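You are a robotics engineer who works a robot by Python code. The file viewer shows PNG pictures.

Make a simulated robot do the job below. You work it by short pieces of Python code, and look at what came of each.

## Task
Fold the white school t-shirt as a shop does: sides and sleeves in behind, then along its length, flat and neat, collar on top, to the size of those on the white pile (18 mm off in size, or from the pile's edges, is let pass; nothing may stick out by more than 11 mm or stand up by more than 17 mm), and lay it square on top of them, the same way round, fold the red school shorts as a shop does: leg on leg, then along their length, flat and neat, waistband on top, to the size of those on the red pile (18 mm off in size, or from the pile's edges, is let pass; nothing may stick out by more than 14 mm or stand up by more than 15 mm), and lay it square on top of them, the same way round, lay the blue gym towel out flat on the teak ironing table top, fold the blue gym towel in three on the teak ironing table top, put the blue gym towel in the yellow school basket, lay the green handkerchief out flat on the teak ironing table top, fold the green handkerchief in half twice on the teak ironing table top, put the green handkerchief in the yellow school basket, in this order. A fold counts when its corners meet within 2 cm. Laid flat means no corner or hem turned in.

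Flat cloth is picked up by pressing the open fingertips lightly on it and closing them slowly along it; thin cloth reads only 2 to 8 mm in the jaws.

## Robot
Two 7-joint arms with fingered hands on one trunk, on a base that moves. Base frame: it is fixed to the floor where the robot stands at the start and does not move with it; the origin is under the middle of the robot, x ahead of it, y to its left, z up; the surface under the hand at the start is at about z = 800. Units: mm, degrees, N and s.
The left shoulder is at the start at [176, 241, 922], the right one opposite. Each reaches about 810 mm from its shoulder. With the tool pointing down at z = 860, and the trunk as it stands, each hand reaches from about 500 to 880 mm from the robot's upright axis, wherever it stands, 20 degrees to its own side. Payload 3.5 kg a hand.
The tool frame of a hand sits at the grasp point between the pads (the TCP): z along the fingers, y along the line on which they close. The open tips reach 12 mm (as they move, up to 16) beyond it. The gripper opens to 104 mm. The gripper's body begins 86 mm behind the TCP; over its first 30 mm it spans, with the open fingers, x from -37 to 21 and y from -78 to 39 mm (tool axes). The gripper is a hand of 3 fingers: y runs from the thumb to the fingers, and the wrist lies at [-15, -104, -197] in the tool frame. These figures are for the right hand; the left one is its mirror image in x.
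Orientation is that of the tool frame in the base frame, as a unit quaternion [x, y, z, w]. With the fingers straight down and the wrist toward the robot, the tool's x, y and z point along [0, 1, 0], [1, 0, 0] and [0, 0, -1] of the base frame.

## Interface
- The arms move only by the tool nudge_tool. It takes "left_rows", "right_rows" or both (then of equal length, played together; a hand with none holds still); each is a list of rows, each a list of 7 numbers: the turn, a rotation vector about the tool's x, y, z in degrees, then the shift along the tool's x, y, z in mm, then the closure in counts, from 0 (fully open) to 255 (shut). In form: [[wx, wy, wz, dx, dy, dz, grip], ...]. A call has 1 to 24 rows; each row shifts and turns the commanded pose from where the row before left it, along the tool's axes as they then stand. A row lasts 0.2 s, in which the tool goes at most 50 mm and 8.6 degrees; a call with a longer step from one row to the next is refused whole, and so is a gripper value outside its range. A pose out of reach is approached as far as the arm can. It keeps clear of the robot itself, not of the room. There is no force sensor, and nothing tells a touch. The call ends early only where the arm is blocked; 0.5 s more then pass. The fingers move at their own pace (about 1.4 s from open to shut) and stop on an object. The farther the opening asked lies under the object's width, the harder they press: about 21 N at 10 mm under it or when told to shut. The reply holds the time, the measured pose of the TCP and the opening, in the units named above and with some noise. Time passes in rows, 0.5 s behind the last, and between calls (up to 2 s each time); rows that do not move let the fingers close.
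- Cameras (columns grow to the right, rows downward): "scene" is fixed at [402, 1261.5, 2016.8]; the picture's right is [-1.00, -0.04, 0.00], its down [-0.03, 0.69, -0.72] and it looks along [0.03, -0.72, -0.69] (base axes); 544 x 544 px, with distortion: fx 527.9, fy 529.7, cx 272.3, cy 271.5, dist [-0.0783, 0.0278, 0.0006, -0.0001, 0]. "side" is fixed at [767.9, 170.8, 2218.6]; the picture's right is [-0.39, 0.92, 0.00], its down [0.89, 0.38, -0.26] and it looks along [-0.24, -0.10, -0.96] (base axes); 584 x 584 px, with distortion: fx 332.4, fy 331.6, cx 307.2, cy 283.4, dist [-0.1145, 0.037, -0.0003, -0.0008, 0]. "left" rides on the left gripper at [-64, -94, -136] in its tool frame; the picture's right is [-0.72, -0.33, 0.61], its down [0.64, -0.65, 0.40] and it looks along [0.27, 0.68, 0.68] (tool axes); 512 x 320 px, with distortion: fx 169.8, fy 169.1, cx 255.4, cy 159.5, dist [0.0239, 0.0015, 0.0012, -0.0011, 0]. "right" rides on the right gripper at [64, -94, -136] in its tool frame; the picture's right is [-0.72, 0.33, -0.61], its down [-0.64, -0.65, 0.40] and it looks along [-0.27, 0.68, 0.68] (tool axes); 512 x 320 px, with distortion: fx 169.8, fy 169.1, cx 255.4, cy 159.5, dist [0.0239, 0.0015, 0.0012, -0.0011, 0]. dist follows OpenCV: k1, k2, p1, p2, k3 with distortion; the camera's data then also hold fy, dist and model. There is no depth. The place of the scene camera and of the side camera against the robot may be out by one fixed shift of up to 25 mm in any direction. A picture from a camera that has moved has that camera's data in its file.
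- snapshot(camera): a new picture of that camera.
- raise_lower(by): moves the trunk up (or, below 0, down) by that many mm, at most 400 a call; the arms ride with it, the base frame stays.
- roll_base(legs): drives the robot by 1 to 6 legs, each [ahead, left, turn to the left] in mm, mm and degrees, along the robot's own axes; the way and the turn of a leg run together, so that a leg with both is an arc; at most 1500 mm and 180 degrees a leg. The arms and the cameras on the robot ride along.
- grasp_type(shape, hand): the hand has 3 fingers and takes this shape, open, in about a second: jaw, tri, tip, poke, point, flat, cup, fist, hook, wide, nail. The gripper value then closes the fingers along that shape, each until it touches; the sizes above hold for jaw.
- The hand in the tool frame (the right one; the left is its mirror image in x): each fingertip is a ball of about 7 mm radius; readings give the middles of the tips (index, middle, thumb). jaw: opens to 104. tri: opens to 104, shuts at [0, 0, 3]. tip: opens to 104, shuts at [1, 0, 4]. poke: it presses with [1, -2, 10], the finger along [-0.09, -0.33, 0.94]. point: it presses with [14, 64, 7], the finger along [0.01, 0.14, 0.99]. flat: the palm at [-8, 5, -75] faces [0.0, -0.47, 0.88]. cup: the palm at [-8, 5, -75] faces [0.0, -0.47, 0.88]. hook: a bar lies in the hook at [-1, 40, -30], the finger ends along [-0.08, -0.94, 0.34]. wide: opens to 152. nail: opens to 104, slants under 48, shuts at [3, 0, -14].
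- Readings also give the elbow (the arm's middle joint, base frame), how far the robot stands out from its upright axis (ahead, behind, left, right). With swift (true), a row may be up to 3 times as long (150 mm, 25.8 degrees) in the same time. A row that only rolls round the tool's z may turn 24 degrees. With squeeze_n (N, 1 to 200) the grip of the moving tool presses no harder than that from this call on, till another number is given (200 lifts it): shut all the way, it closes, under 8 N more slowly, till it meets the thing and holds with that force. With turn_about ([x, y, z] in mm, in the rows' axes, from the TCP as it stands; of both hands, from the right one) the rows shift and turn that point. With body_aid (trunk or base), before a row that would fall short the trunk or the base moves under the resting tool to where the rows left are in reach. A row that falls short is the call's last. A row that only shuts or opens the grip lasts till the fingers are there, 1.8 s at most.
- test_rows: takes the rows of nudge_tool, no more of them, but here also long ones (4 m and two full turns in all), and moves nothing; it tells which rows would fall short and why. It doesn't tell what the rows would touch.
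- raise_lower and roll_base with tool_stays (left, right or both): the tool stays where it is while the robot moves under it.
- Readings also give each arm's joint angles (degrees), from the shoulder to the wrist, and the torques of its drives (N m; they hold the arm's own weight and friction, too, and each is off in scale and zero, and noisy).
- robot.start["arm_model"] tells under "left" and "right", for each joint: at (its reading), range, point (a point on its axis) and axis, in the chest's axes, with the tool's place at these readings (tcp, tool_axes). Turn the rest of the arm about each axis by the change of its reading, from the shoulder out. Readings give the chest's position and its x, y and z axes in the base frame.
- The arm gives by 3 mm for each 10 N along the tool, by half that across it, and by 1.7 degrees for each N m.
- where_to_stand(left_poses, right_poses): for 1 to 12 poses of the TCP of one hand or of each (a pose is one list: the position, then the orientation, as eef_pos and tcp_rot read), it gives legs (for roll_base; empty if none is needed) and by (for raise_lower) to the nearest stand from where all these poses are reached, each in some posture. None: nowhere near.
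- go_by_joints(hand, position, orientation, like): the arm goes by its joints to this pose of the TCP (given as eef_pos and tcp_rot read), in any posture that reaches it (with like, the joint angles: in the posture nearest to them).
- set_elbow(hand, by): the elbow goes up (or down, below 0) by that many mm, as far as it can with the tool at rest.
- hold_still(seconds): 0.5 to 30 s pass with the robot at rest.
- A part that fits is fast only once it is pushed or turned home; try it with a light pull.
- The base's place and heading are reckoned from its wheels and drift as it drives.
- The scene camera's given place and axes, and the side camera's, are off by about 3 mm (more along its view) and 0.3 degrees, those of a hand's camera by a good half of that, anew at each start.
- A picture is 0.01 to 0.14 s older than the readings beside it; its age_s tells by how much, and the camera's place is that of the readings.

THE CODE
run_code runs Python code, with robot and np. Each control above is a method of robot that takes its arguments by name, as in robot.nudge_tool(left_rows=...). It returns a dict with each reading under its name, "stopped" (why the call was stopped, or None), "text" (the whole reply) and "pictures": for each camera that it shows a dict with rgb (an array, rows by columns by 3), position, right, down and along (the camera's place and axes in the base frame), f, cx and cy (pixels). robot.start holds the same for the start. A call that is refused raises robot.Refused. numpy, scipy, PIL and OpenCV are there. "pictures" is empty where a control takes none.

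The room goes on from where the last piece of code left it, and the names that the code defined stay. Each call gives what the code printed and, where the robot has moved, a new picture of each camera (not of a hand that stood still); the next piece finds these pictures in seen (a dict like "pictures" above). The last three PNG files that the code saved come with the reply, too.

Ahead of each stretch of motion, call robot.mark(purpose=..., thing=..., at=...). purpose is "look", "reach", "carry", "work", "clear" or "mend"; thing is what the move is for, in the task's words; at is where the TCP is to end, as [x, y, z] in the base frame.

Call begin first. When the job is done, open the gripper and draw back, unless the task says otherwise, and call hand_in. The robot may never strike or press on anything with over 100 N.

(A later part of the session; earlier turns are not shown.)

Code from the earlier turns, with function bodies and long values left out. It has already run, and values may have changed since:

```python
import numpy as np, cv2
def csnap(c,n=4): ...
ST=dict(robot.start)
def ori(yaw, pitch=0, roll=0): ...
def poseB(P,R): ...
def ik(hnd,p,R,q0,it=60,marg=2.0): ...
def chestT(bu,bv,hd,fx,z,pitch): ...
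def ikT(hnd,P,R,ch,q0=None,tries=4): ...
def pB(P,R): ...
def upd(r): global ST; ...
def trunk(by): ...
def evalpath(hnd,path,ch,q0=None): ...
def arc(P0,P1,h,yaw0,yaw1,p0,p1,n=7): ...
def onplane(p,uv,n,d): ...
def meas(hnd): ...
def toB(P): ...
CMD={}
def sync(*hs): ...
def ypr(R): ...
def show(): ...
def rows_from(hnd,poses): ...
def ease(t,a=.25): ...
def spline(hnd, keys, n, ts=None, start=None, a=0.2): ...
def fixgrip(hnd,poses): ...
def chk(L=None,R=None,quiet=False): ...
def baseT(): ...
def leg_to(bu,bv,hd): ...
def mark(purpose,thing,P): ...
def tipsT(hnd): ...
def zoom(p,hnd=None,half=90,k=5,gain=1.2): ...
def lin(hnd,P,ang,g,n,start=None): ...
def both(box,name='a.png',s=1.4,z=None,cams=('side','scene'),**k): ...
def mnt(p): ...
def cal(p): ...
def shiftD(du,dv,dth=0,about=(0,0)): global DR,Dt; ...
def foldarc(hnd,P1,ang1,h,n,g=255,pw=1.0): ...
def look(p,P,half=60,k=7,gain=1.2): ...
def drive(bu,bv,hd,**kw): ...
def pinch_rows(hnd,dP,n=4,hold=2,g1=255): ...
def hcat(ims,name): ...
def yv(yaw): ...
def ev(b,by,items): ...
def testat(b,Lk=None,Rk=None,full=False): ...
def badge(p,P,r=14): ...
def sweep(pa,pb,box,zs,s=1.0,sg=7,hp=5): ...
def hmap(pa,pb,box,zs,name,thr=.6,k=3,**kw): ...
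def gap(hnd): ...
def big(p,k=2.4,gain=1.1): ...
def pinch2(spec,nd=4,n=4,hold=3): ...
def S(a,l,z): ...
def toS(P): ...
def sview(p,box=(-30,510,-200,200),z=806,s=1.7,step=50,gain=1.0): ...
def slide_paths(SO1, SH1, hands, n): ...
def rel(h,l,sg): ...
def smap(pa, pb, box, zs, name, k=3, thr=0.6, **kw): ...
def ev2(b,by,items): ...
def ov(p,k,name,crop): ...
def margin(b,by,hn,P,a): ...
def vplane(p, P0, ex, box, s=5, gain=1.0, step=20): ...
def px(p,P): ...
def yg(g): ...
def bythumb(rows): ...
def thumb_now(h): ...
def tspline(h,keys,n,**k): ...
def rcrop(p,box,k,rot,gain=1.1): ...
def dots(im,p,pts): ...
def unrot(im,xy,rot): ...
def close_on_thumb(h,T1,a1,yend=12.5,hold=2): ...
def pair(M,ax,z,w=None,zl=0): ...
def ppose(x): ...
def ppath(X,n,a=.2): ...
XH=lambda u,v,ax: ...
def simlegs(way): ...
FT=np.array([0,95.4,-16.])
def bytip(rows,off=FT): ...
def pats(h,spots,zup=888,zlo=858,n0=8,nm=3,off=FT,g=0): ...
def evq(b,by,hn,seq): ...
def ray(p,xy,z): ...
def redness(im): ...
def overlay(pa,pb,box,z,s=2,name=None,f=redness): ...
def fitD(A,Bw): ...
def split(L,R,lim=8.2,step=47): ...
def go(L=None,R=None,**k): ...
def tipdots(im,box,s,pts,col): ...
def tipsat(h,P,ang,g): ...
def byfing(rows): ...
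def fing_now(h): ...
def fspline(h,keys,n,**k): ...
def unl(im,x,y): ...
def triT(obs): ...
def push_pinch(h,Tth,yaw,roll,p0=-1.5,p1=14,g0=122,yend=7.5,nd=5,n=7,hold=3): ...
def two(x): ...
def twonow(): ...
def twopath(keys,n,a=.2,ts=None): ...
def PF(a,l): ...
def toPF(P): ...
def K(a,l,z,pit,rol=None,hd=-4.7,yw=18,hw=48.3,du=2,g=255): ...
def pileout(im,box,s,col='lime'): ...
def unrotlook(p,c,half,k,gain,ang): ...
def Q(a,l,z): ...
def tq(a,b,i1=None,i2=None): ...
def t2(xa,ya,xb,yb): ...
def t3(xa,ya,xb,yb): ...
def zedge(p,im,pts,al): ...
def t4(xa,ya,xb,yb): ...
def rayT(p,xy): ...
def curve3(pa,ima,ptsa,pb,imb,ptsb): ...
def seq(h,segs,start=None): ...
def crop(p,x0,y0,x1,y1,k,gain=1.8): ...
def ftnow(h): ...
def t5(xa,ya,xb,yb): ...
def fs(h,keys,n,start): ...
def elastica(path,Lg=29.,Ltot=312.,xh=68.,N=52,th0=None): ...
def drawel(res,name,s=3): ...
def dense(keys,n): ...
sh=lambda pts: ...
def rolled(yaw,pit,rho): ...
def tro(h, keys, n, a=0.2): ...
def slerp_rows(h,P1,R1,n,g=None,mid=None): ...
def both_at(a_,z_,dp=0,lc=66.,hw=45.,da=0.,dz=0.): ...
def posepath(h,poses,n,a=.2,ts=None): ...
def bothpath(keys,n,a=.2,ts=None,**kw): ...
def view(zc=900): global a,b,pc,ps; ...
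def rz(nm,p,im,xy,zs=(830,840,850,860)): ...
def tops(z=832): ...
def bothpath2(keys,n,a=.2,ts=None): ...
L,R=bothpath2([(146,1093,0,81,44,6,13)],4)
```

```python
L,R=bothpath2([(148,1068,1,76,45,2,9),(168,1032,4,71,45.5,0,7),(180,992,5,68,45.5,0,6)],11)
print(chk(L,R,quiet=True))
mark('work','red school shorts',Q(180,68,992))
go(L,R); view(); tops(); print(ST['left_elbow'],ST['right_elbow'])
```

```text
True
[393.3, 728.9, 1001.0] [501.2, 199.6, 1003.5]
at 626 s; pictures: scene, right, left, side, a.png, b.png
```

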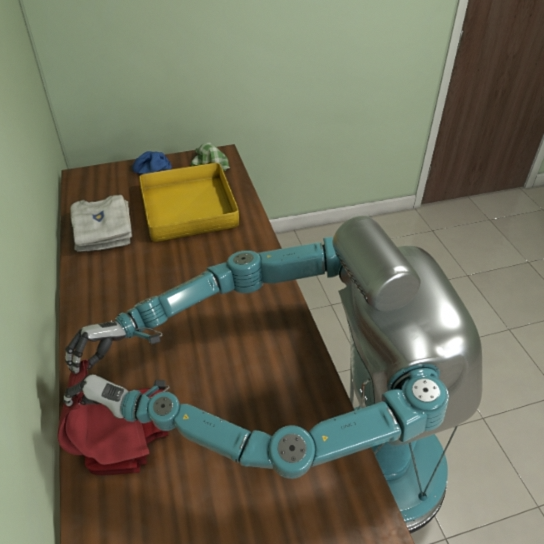

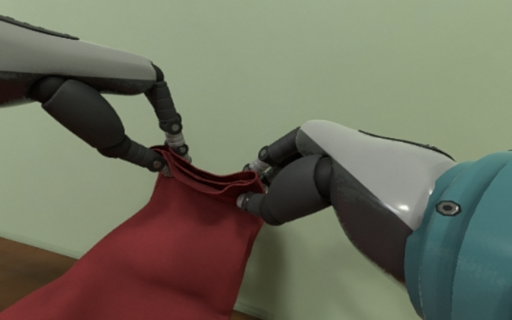

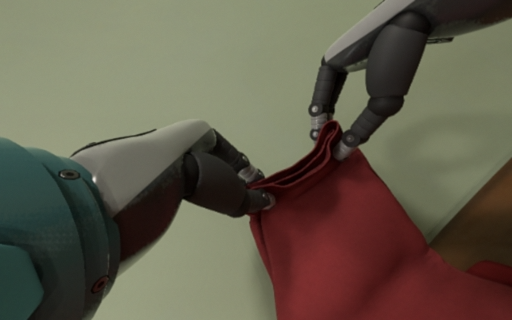

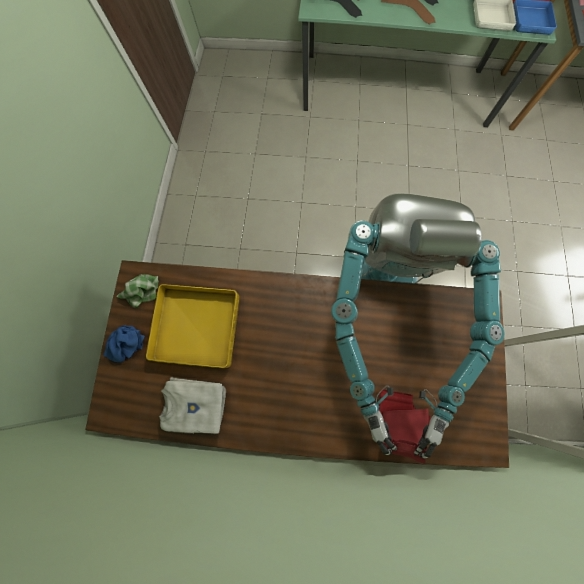

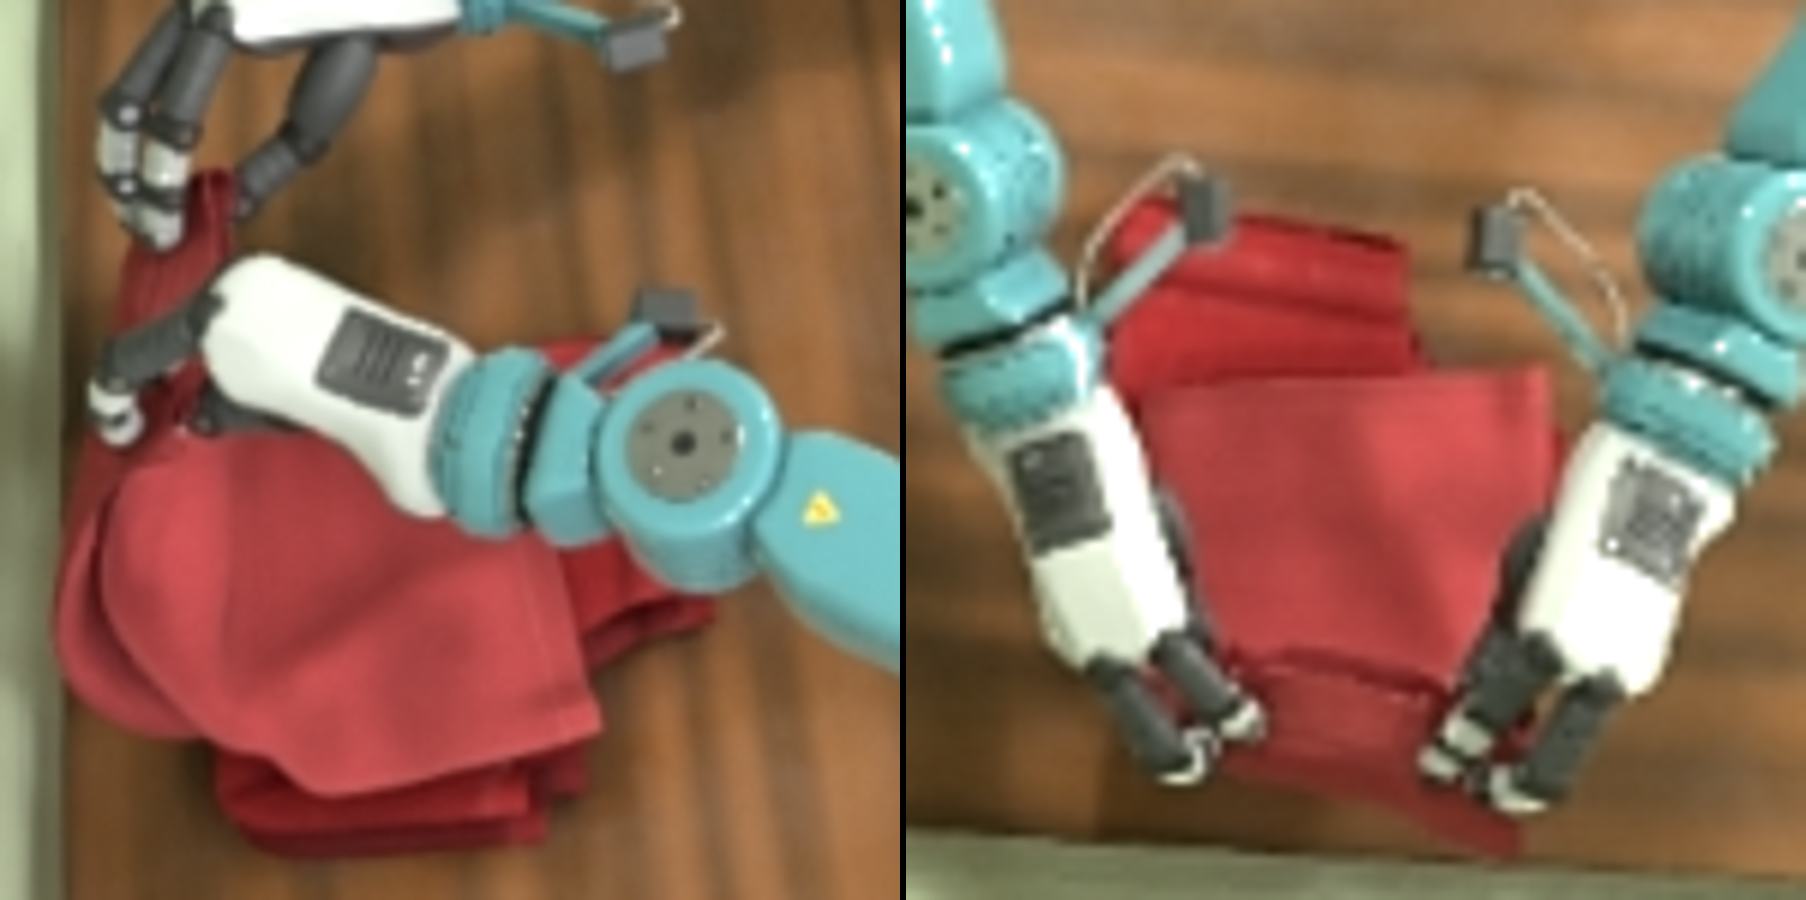

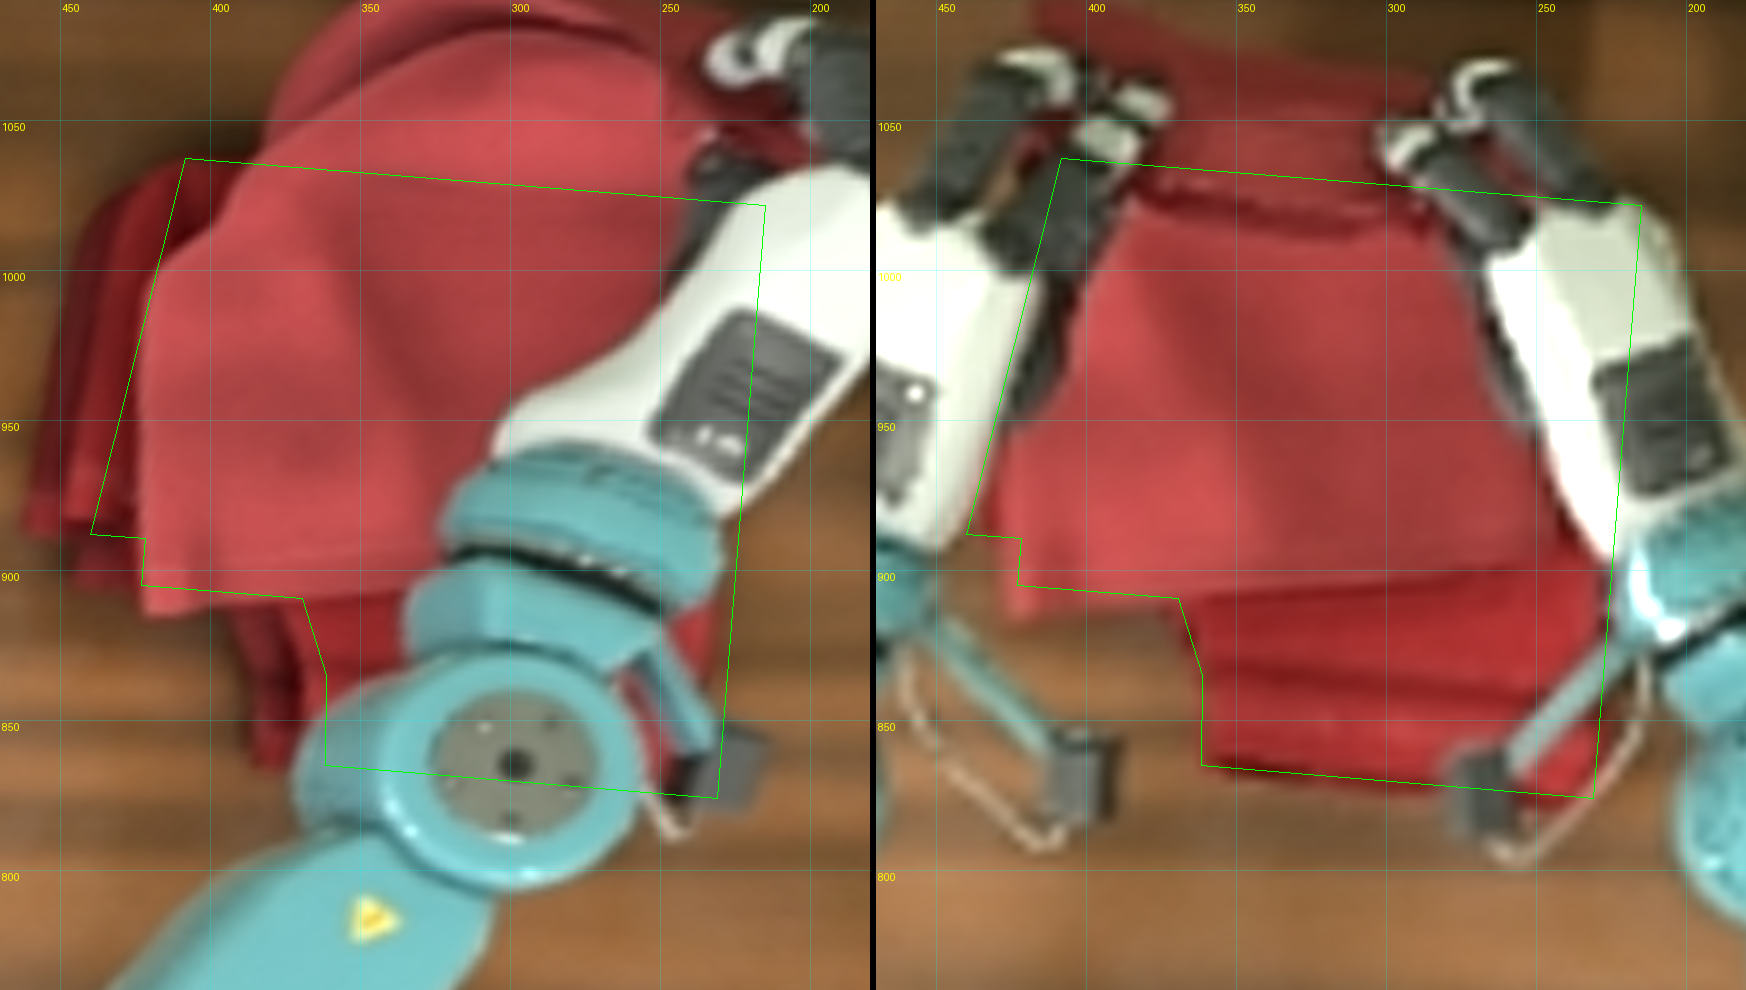

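```python
L,R=bothpath2([(152,952,2,67,45.5,0,5),(95,915,-2,66,45.5,-1,3),(62,888,-3,66,45.5,-1,2)],11)
print(chk(L,R,quiet=True))
mark('work','red school shorts',Q(62,66,888))
go(L,R); view(870); tops(840); print(ST['left_elbow'],ST['right_elbow'])
```

```text
True
[336.4, 805.0, 932.8] [459.7, 98.8, 885.8]
at 629 s; pictures: scene, right, left, side, a.png, b.png
```

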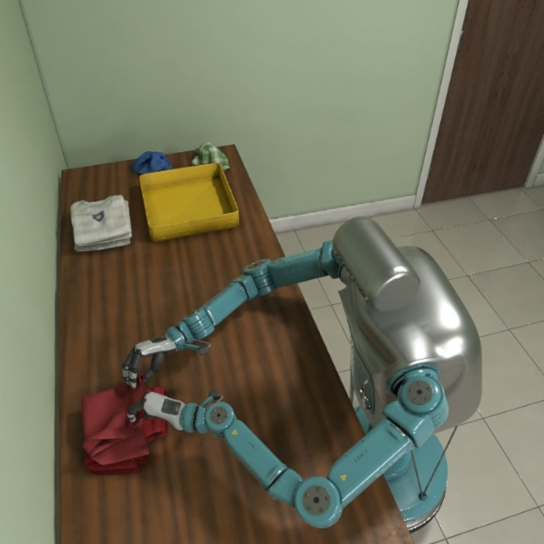

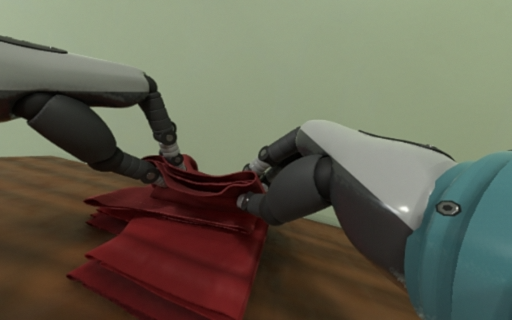

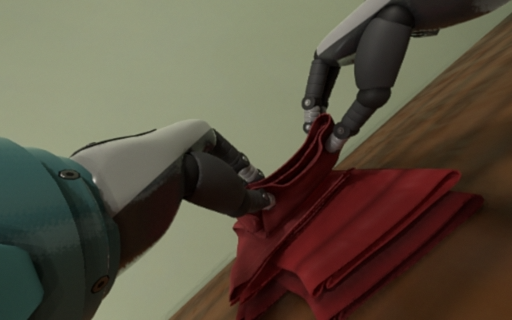

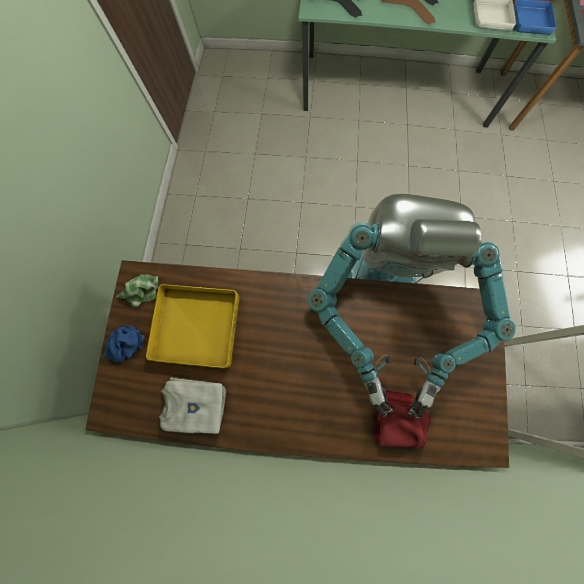

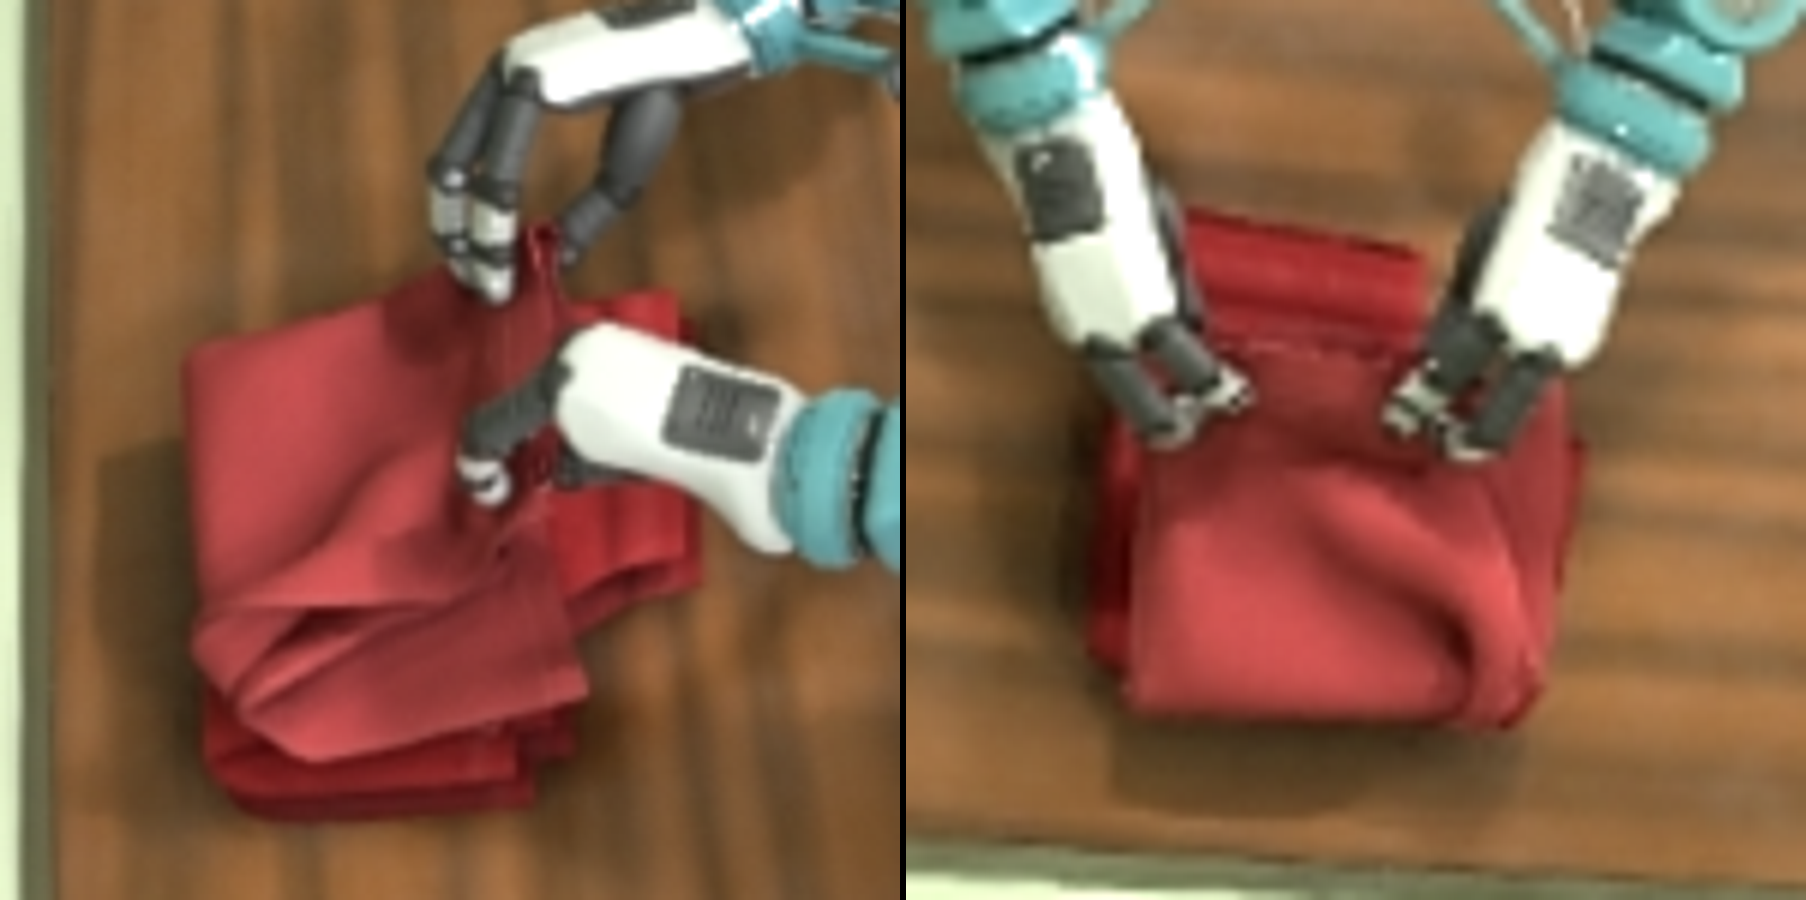

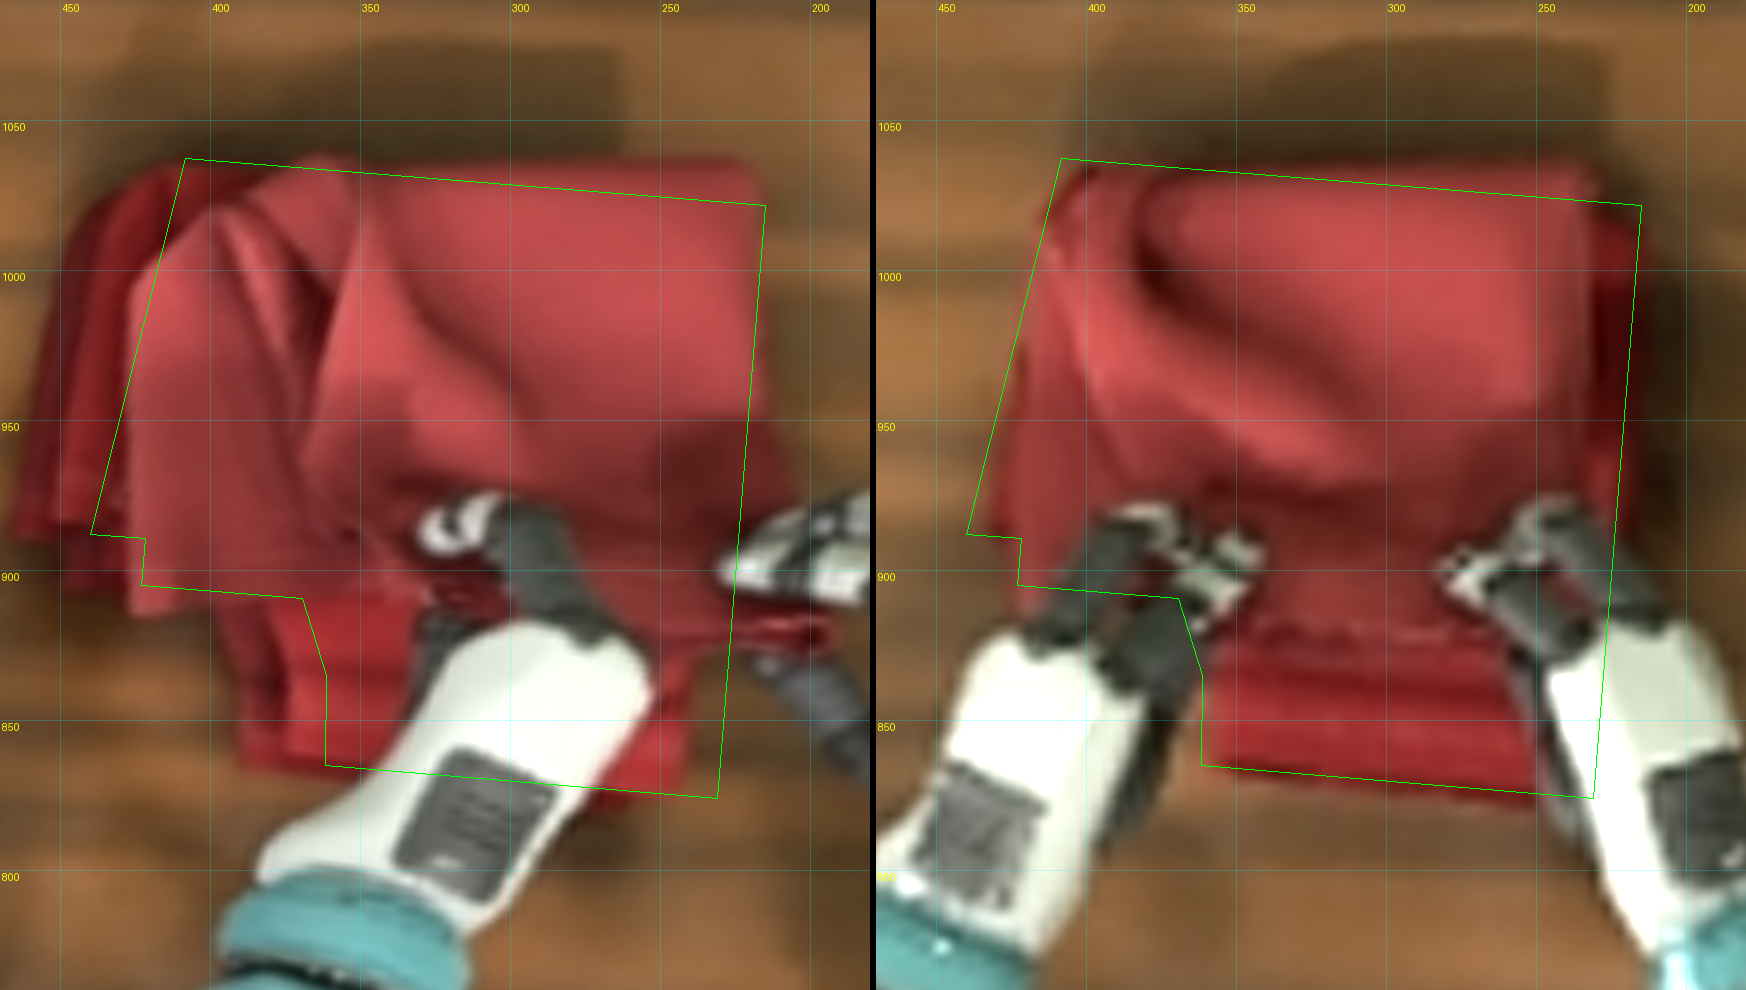

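```python
mark('work','red school shorts',Q(62,66,888))
r=robot.set_elbow(hand='right',by=75); upd(r); print(r['stopped'],ST['right_elbow'])
r=robot.set_elbow(hand='left',by=30); upd(r); print(r['stopped'],ST['left_elbow'])
show()
L,R=bothpath2([(40,872,-4,66,45.5,-4,1),(22,857,-4,66,45.5,-7,0)],6)
print(chk(L,R,quiet=True))
mark('work','red school shorts',Q(22,66,857))
go(L,R); view(870); tops(845); print(ST['left_elbow'],ST['right_elbow'])
```

```text
None [483.5, 84.4, 960.7]
None [344.7, 812.3, 964.1]
left P [893.6 338.7 890.7] ypr [-24.2  48.4  -0.9] w 0.1 meas-cmd [-0.3  1.6  0.7] tips [[-6.1, 3.6, 5.3], [13.1, 1.2, 3.2], [-0.4, -10.6, 4.8]] tipz [883.  882.3 872.6]
     q [92.6, 30.2, -85.8, 90.8, -9.6, -40.4, 90.5] tau [13.03, 1.77, 7.0, 0.6, -0.53, -0.16, 0.01]
right P [887.6 247.6 886.2] ypr [20.6 47.7 29.6] w 2.2 meas-cmd [-0.9  1.4  0.2] tips [[11.2, 6.3, 4.0], [-9.8, 8.5, 4.7], [0.2, -9.5, 2.1]] tipz [886.4 877.1 872. ]
     q [91.6, 31.8, -86.2, 85.2, -13.7, -25.8, 122.7] tau [19.84, 0.24, 4.54, 1.14, -0.34, -0.37, 0.12]
True
[324.4, 823.3, 940.9] [473.3, 63.6, 945.2]
at 632 s; pictures: scene, right, left, side, a.png, b.png
```

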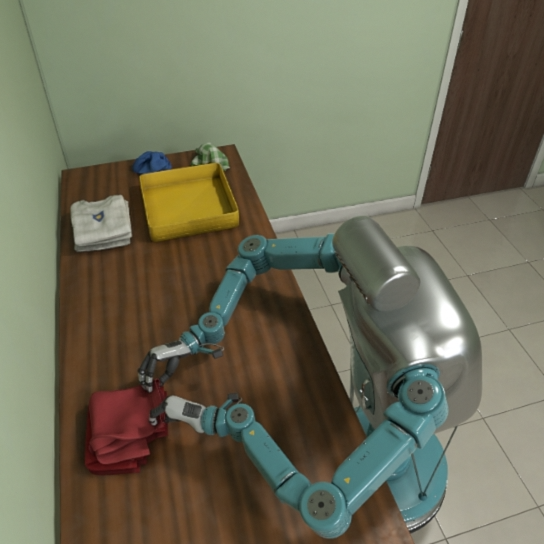

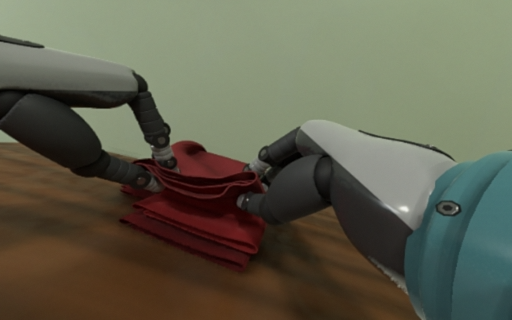

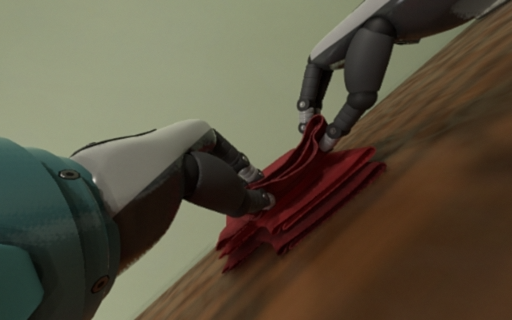

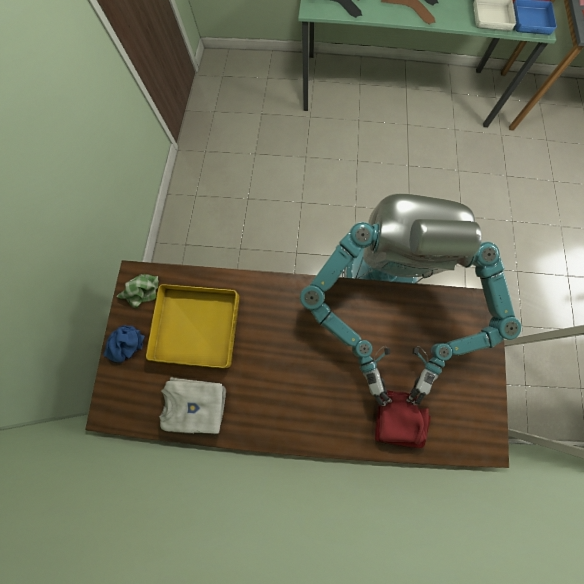

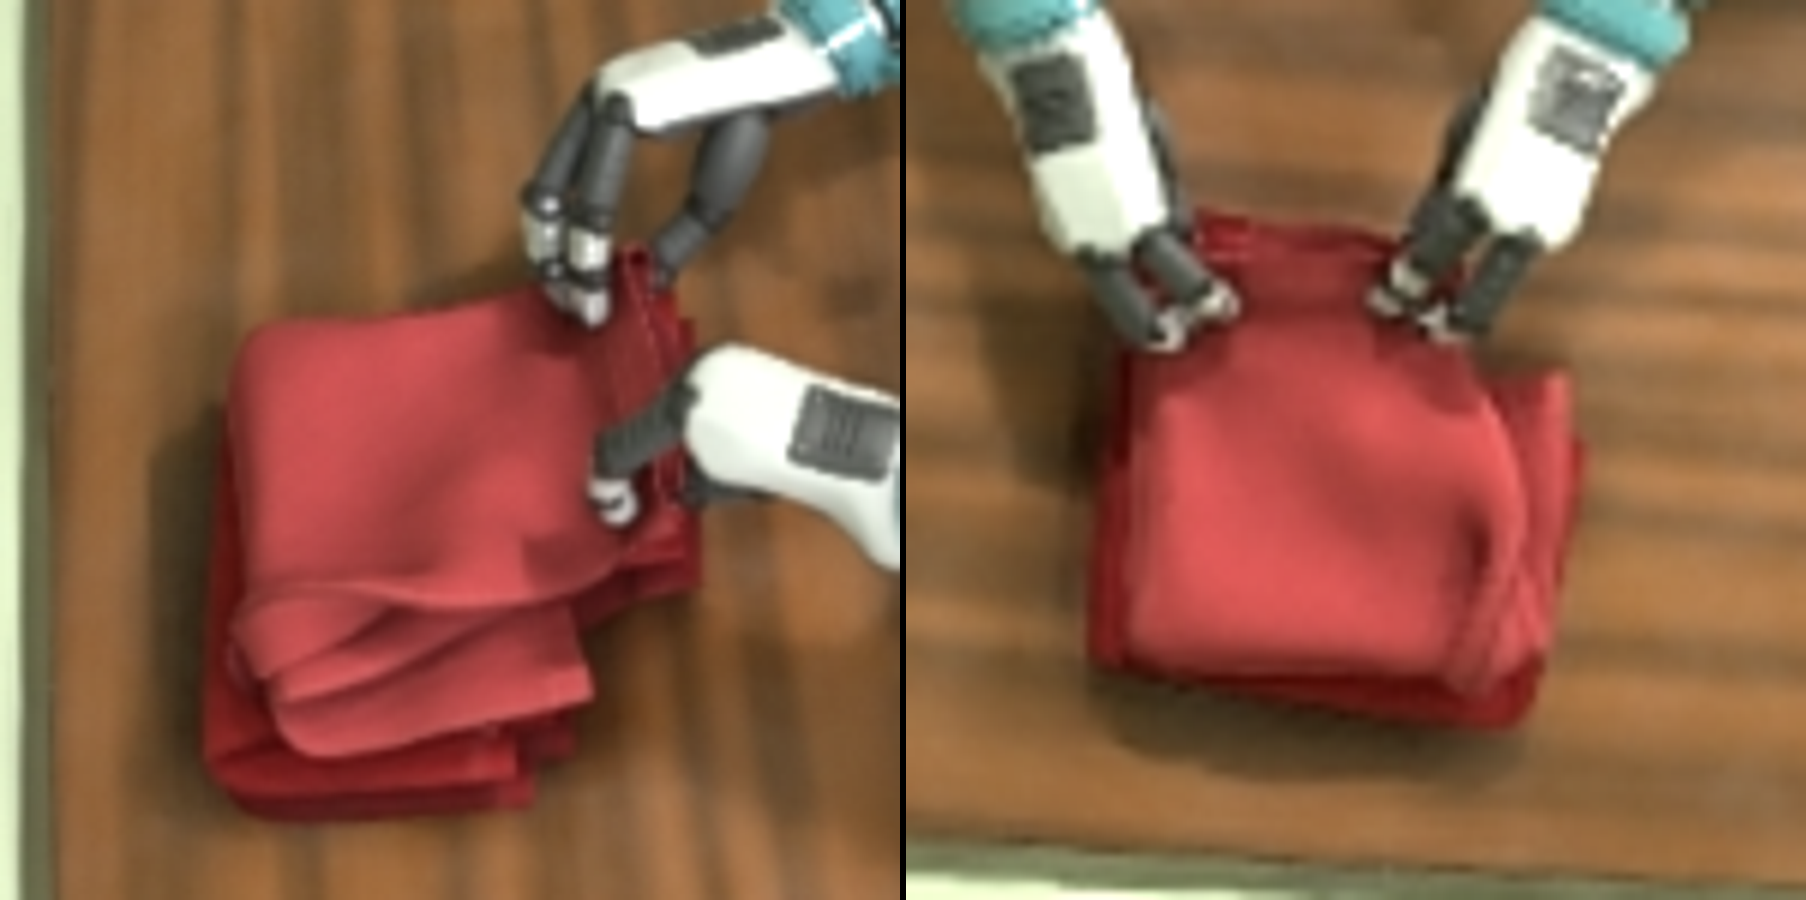

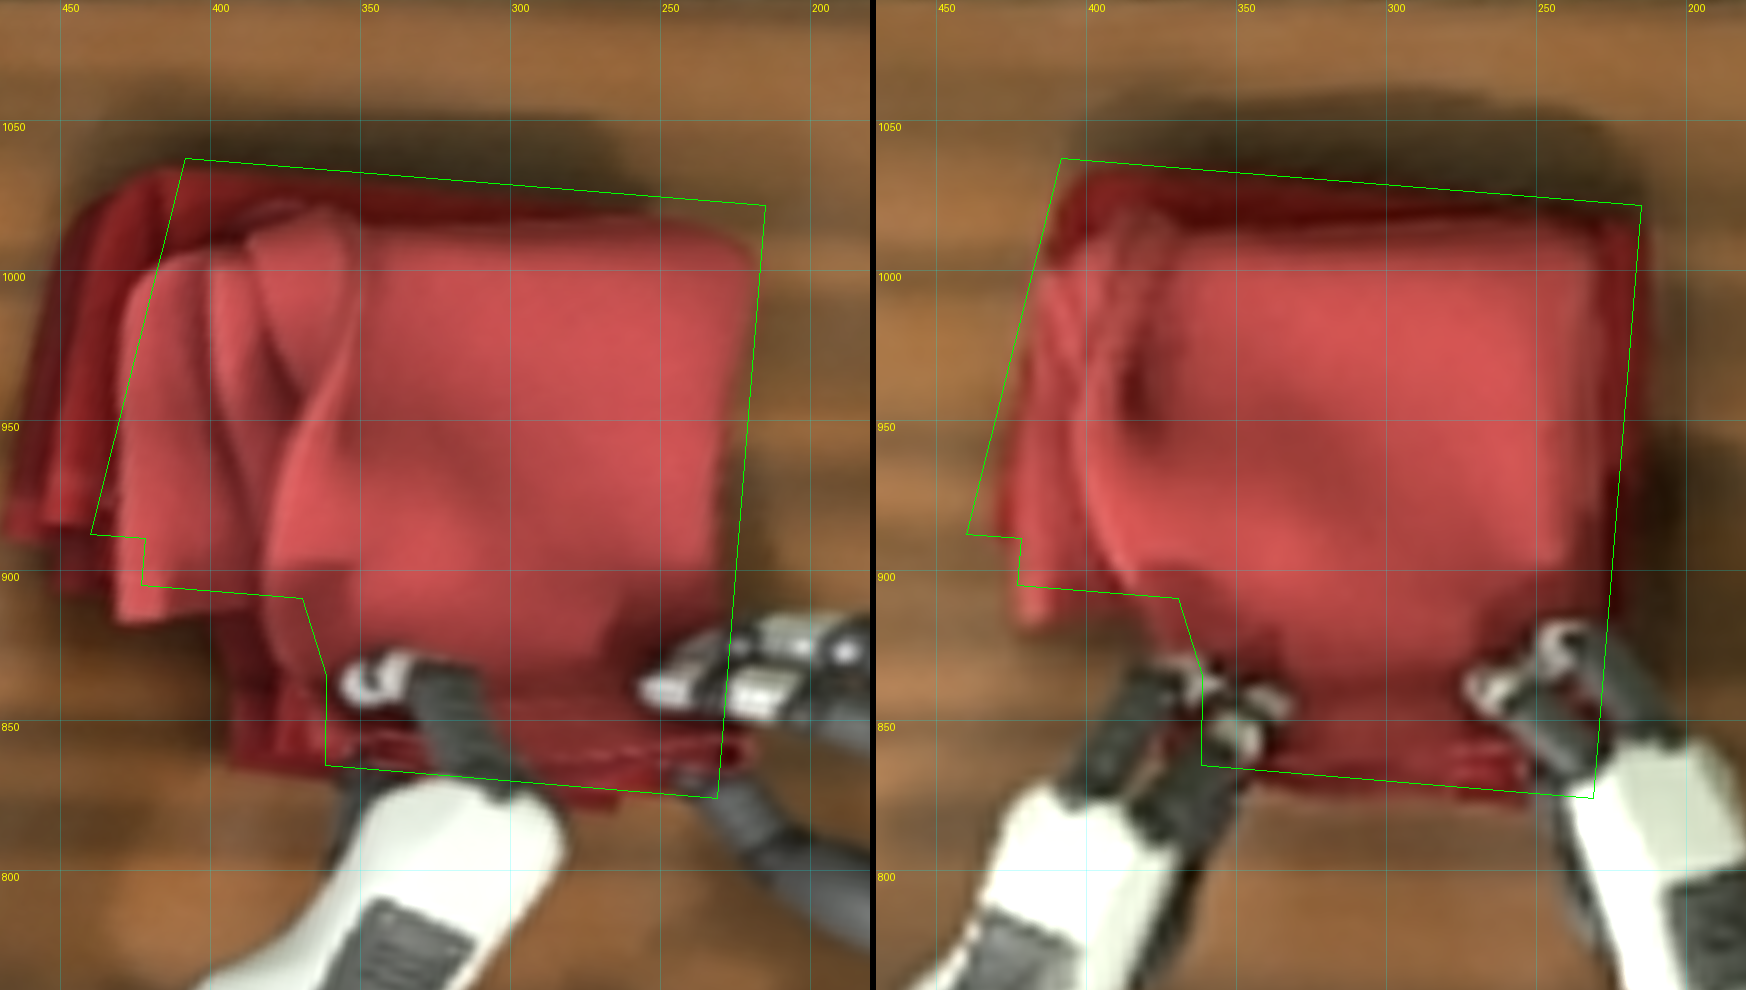

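```python
print(FT)
for h in ('left','right'):
    print(h,[np.r_[toPF(t[:2]),t[2]].round(1) for t in tipsT(h)], ypr(CMD[h][1]))
pl=csnap('left',3); pr=csnap('right',3)
A=crop(pl,200,100,400,290,5,1.9); B=crop(pr,100,120,300,280,5,1.9); hcat([A,B],'a.png')
```

```text
[  0.   95.4 -16. ]
left [array([ 21.2, 105.2, 858.5]), array([ 23.6, 124.4, 856.5]), array([ 12.6, 113.8, 846.9])] [-24.95457253  47.24771111  -1.38675099]
right [array([ 30.1,  31.8, 864.2]), array([ 39.9,  15.7, 854.7]), array([ 20.9,  22.6, 849.8])] [20.01214101 46.88440855 29.73585165]
(picture shrunk)
at 632 s; pictures: a.png
```

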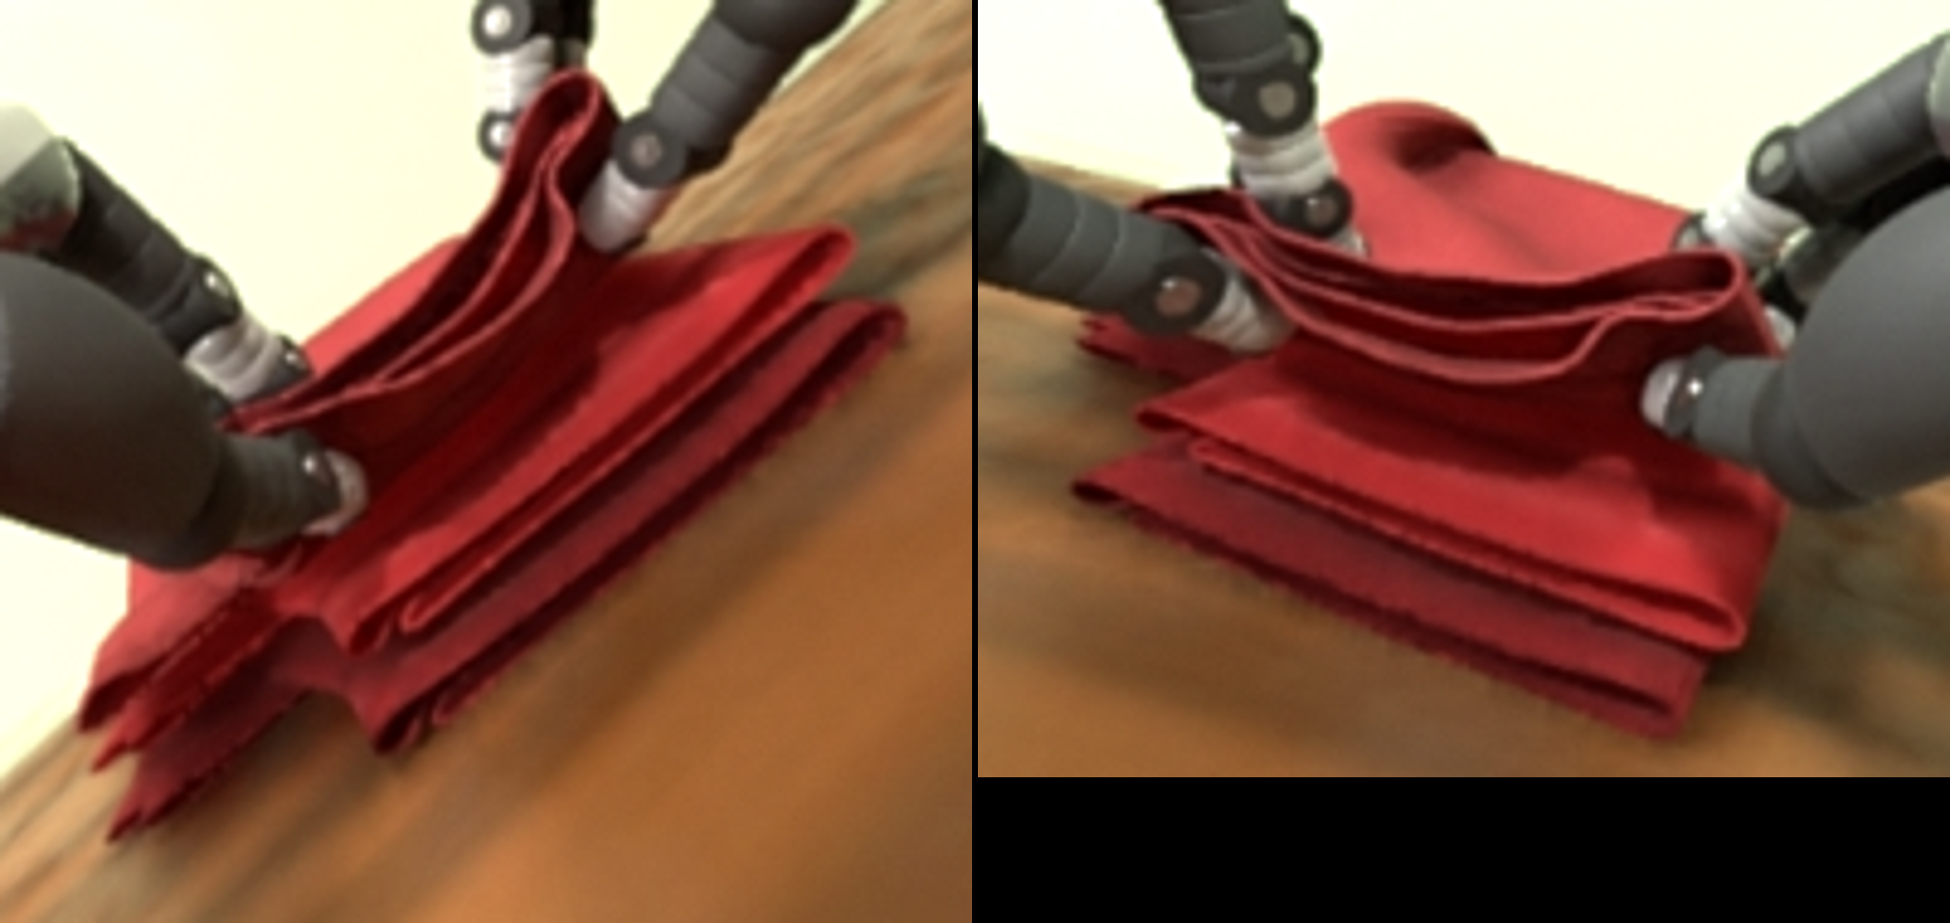

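```python
def campos(h,P,R): return P+R@np.array([-64 if h=='left' else 64,-94,-136.])
L=fspline('left',[(Q(29,115,850),(-26,26,-2),255),(Q(31,115,845),(-27,12,-2),215),(Q(31,115,843.5),(-27,6,-2),140)],11,ts=np.array([0,.36,.64,1]),a=.1)
R=fspline('right',[(Q(40,24,853),(19,26,22),255),(Q(41,24,847.5),(18,12,17),215),(Q(41,24,846),(18,6,15),140)],11,ts=np.array([0,.36,.64,1]),a=.1)
print(chk(L,R))
for (P,Rm,g),(P2,R2,g2) in zip(L,R):
    tl=P+Rm@np.array([0,-yg(g),3.]); tr=P2+R2@np.array([0,-yg(g2),3.])
    print(round(g),np.r_[toPF(tl[:2]),tl[2]].round(0),np.r_[toPF(tr[:2]),tr[2]].round(0),np.linalg.norm(campos('left',P,Rm)-campos('right',P2,R2)).round(0))
```

```text
left 11 max turn 6.2 max step 4.9
right 11 max turn 6.3 max step 4.9
every row is in reach
left fingertips at the last pose, as now bent (base frame): [[703.0, 569.0, 840.0], [703.0, 588.0, 840.0], [689.0, 576.0, 839.0]]
right fingertips at the last pose, as now bent (base frame): [[728.0, 476.0, 845.0], [742.0, 461.0, 839.0], [721.0, 458.0, 843.0]]
True
255 [ 12. 114. 848.] [ 25.  22. 850.] 125.0
255 [ 14. 117. 846.] [ 25.  22. 849.] 129.0
255 [ 15. 119. 845.] [ 25.  21. 848.] 130.0
255 [ 15. 120. 844.] [ 26.  20. 847.] 128.0
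249 [ 14. 121. 842.] [ 24.  19. 845.] 124.0
232 [  8. 124. 840.] [ 18.  16. 843.] 120.0
213 [  2. 127. 839.] [ 11.  13. 842.] 117.0
195 [ -5. 130. 838.] [  5.  11. 841.] 115.0
174 [-13. 133. 838.] [ -3.   7. 841.] 115.0
151 [-22. 137. 838.] [-12.   3. 841.] 117.0
140 [-26. 138. 837.] [-17.   2. 840.] 118.0
at 632 s; pictures: scene, side
```

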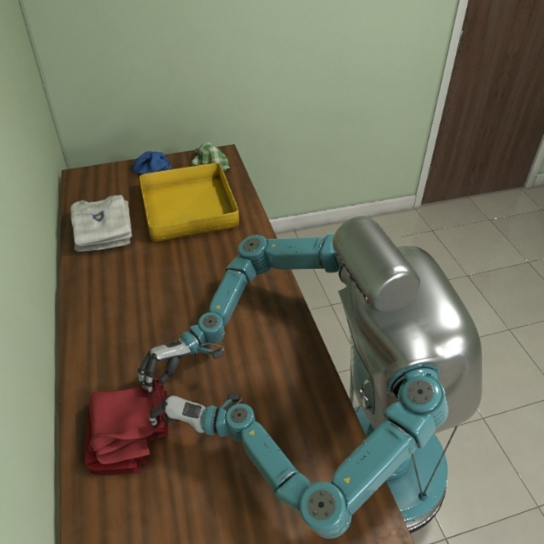

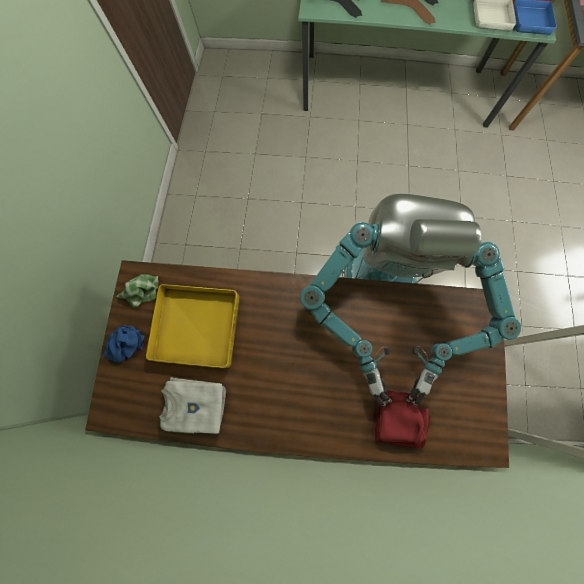

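```python
L=fspline('left',[(Q(29,114,851),(-26,26,-2),255),(Q(30,114,846.5),(-27,12,-2),215),(Q(30,114,844.5),(-27,5,-2),140)],11,ts=np.array([0,.36,.64,1]),a=.1)
mark('work','red school shorts',L[-1][0])
go(L,R); view(860); show()
pl=csnap('left',3); pr=csnap('right',3); hcat([big(pl,1.9,1.7),big(pr,1.9,1.7)],'b.png')
```

```text
left P [836.  358.2 845. ] ypr [-26.8   5.4  -2.1] w 48.0 meas-cmd [ 0.6  1.8 -0.3] tips [[-6.0, 30.8, 3.8], [11.1, 30.5, 3.0], [0.6, -32.3, 2.9]] tipz [837.3 837.5 832. ]
     q [110.3, 24.4, -100.1, 79.6, 68.0, -47.4, 45.2] tau [13.84, -0.3, 6.54, -0.73, -0.38, 0.46, 0.03]
right P [836.8 241.  846. ] ypr [18.9  5.9 15.9] w 47.1 meas-cmd [-0.3 -0.8 -0.2] tips [[6.8, 30.3, 4.5], [-11.3, 31.3, 3.6], [0.1, -30.7, 3.1]] tipz [839.5 835.5 833. ]
     q [131.8, 9.7, -147.8, 72.2, -16.2, 12.0, 173.6] tau [21.35, -1.02, 1.51, -3.37, -0.08, -0.36, 0.17]
at 638 s; pictures: scene, right, left, side, a.png, b.png
```

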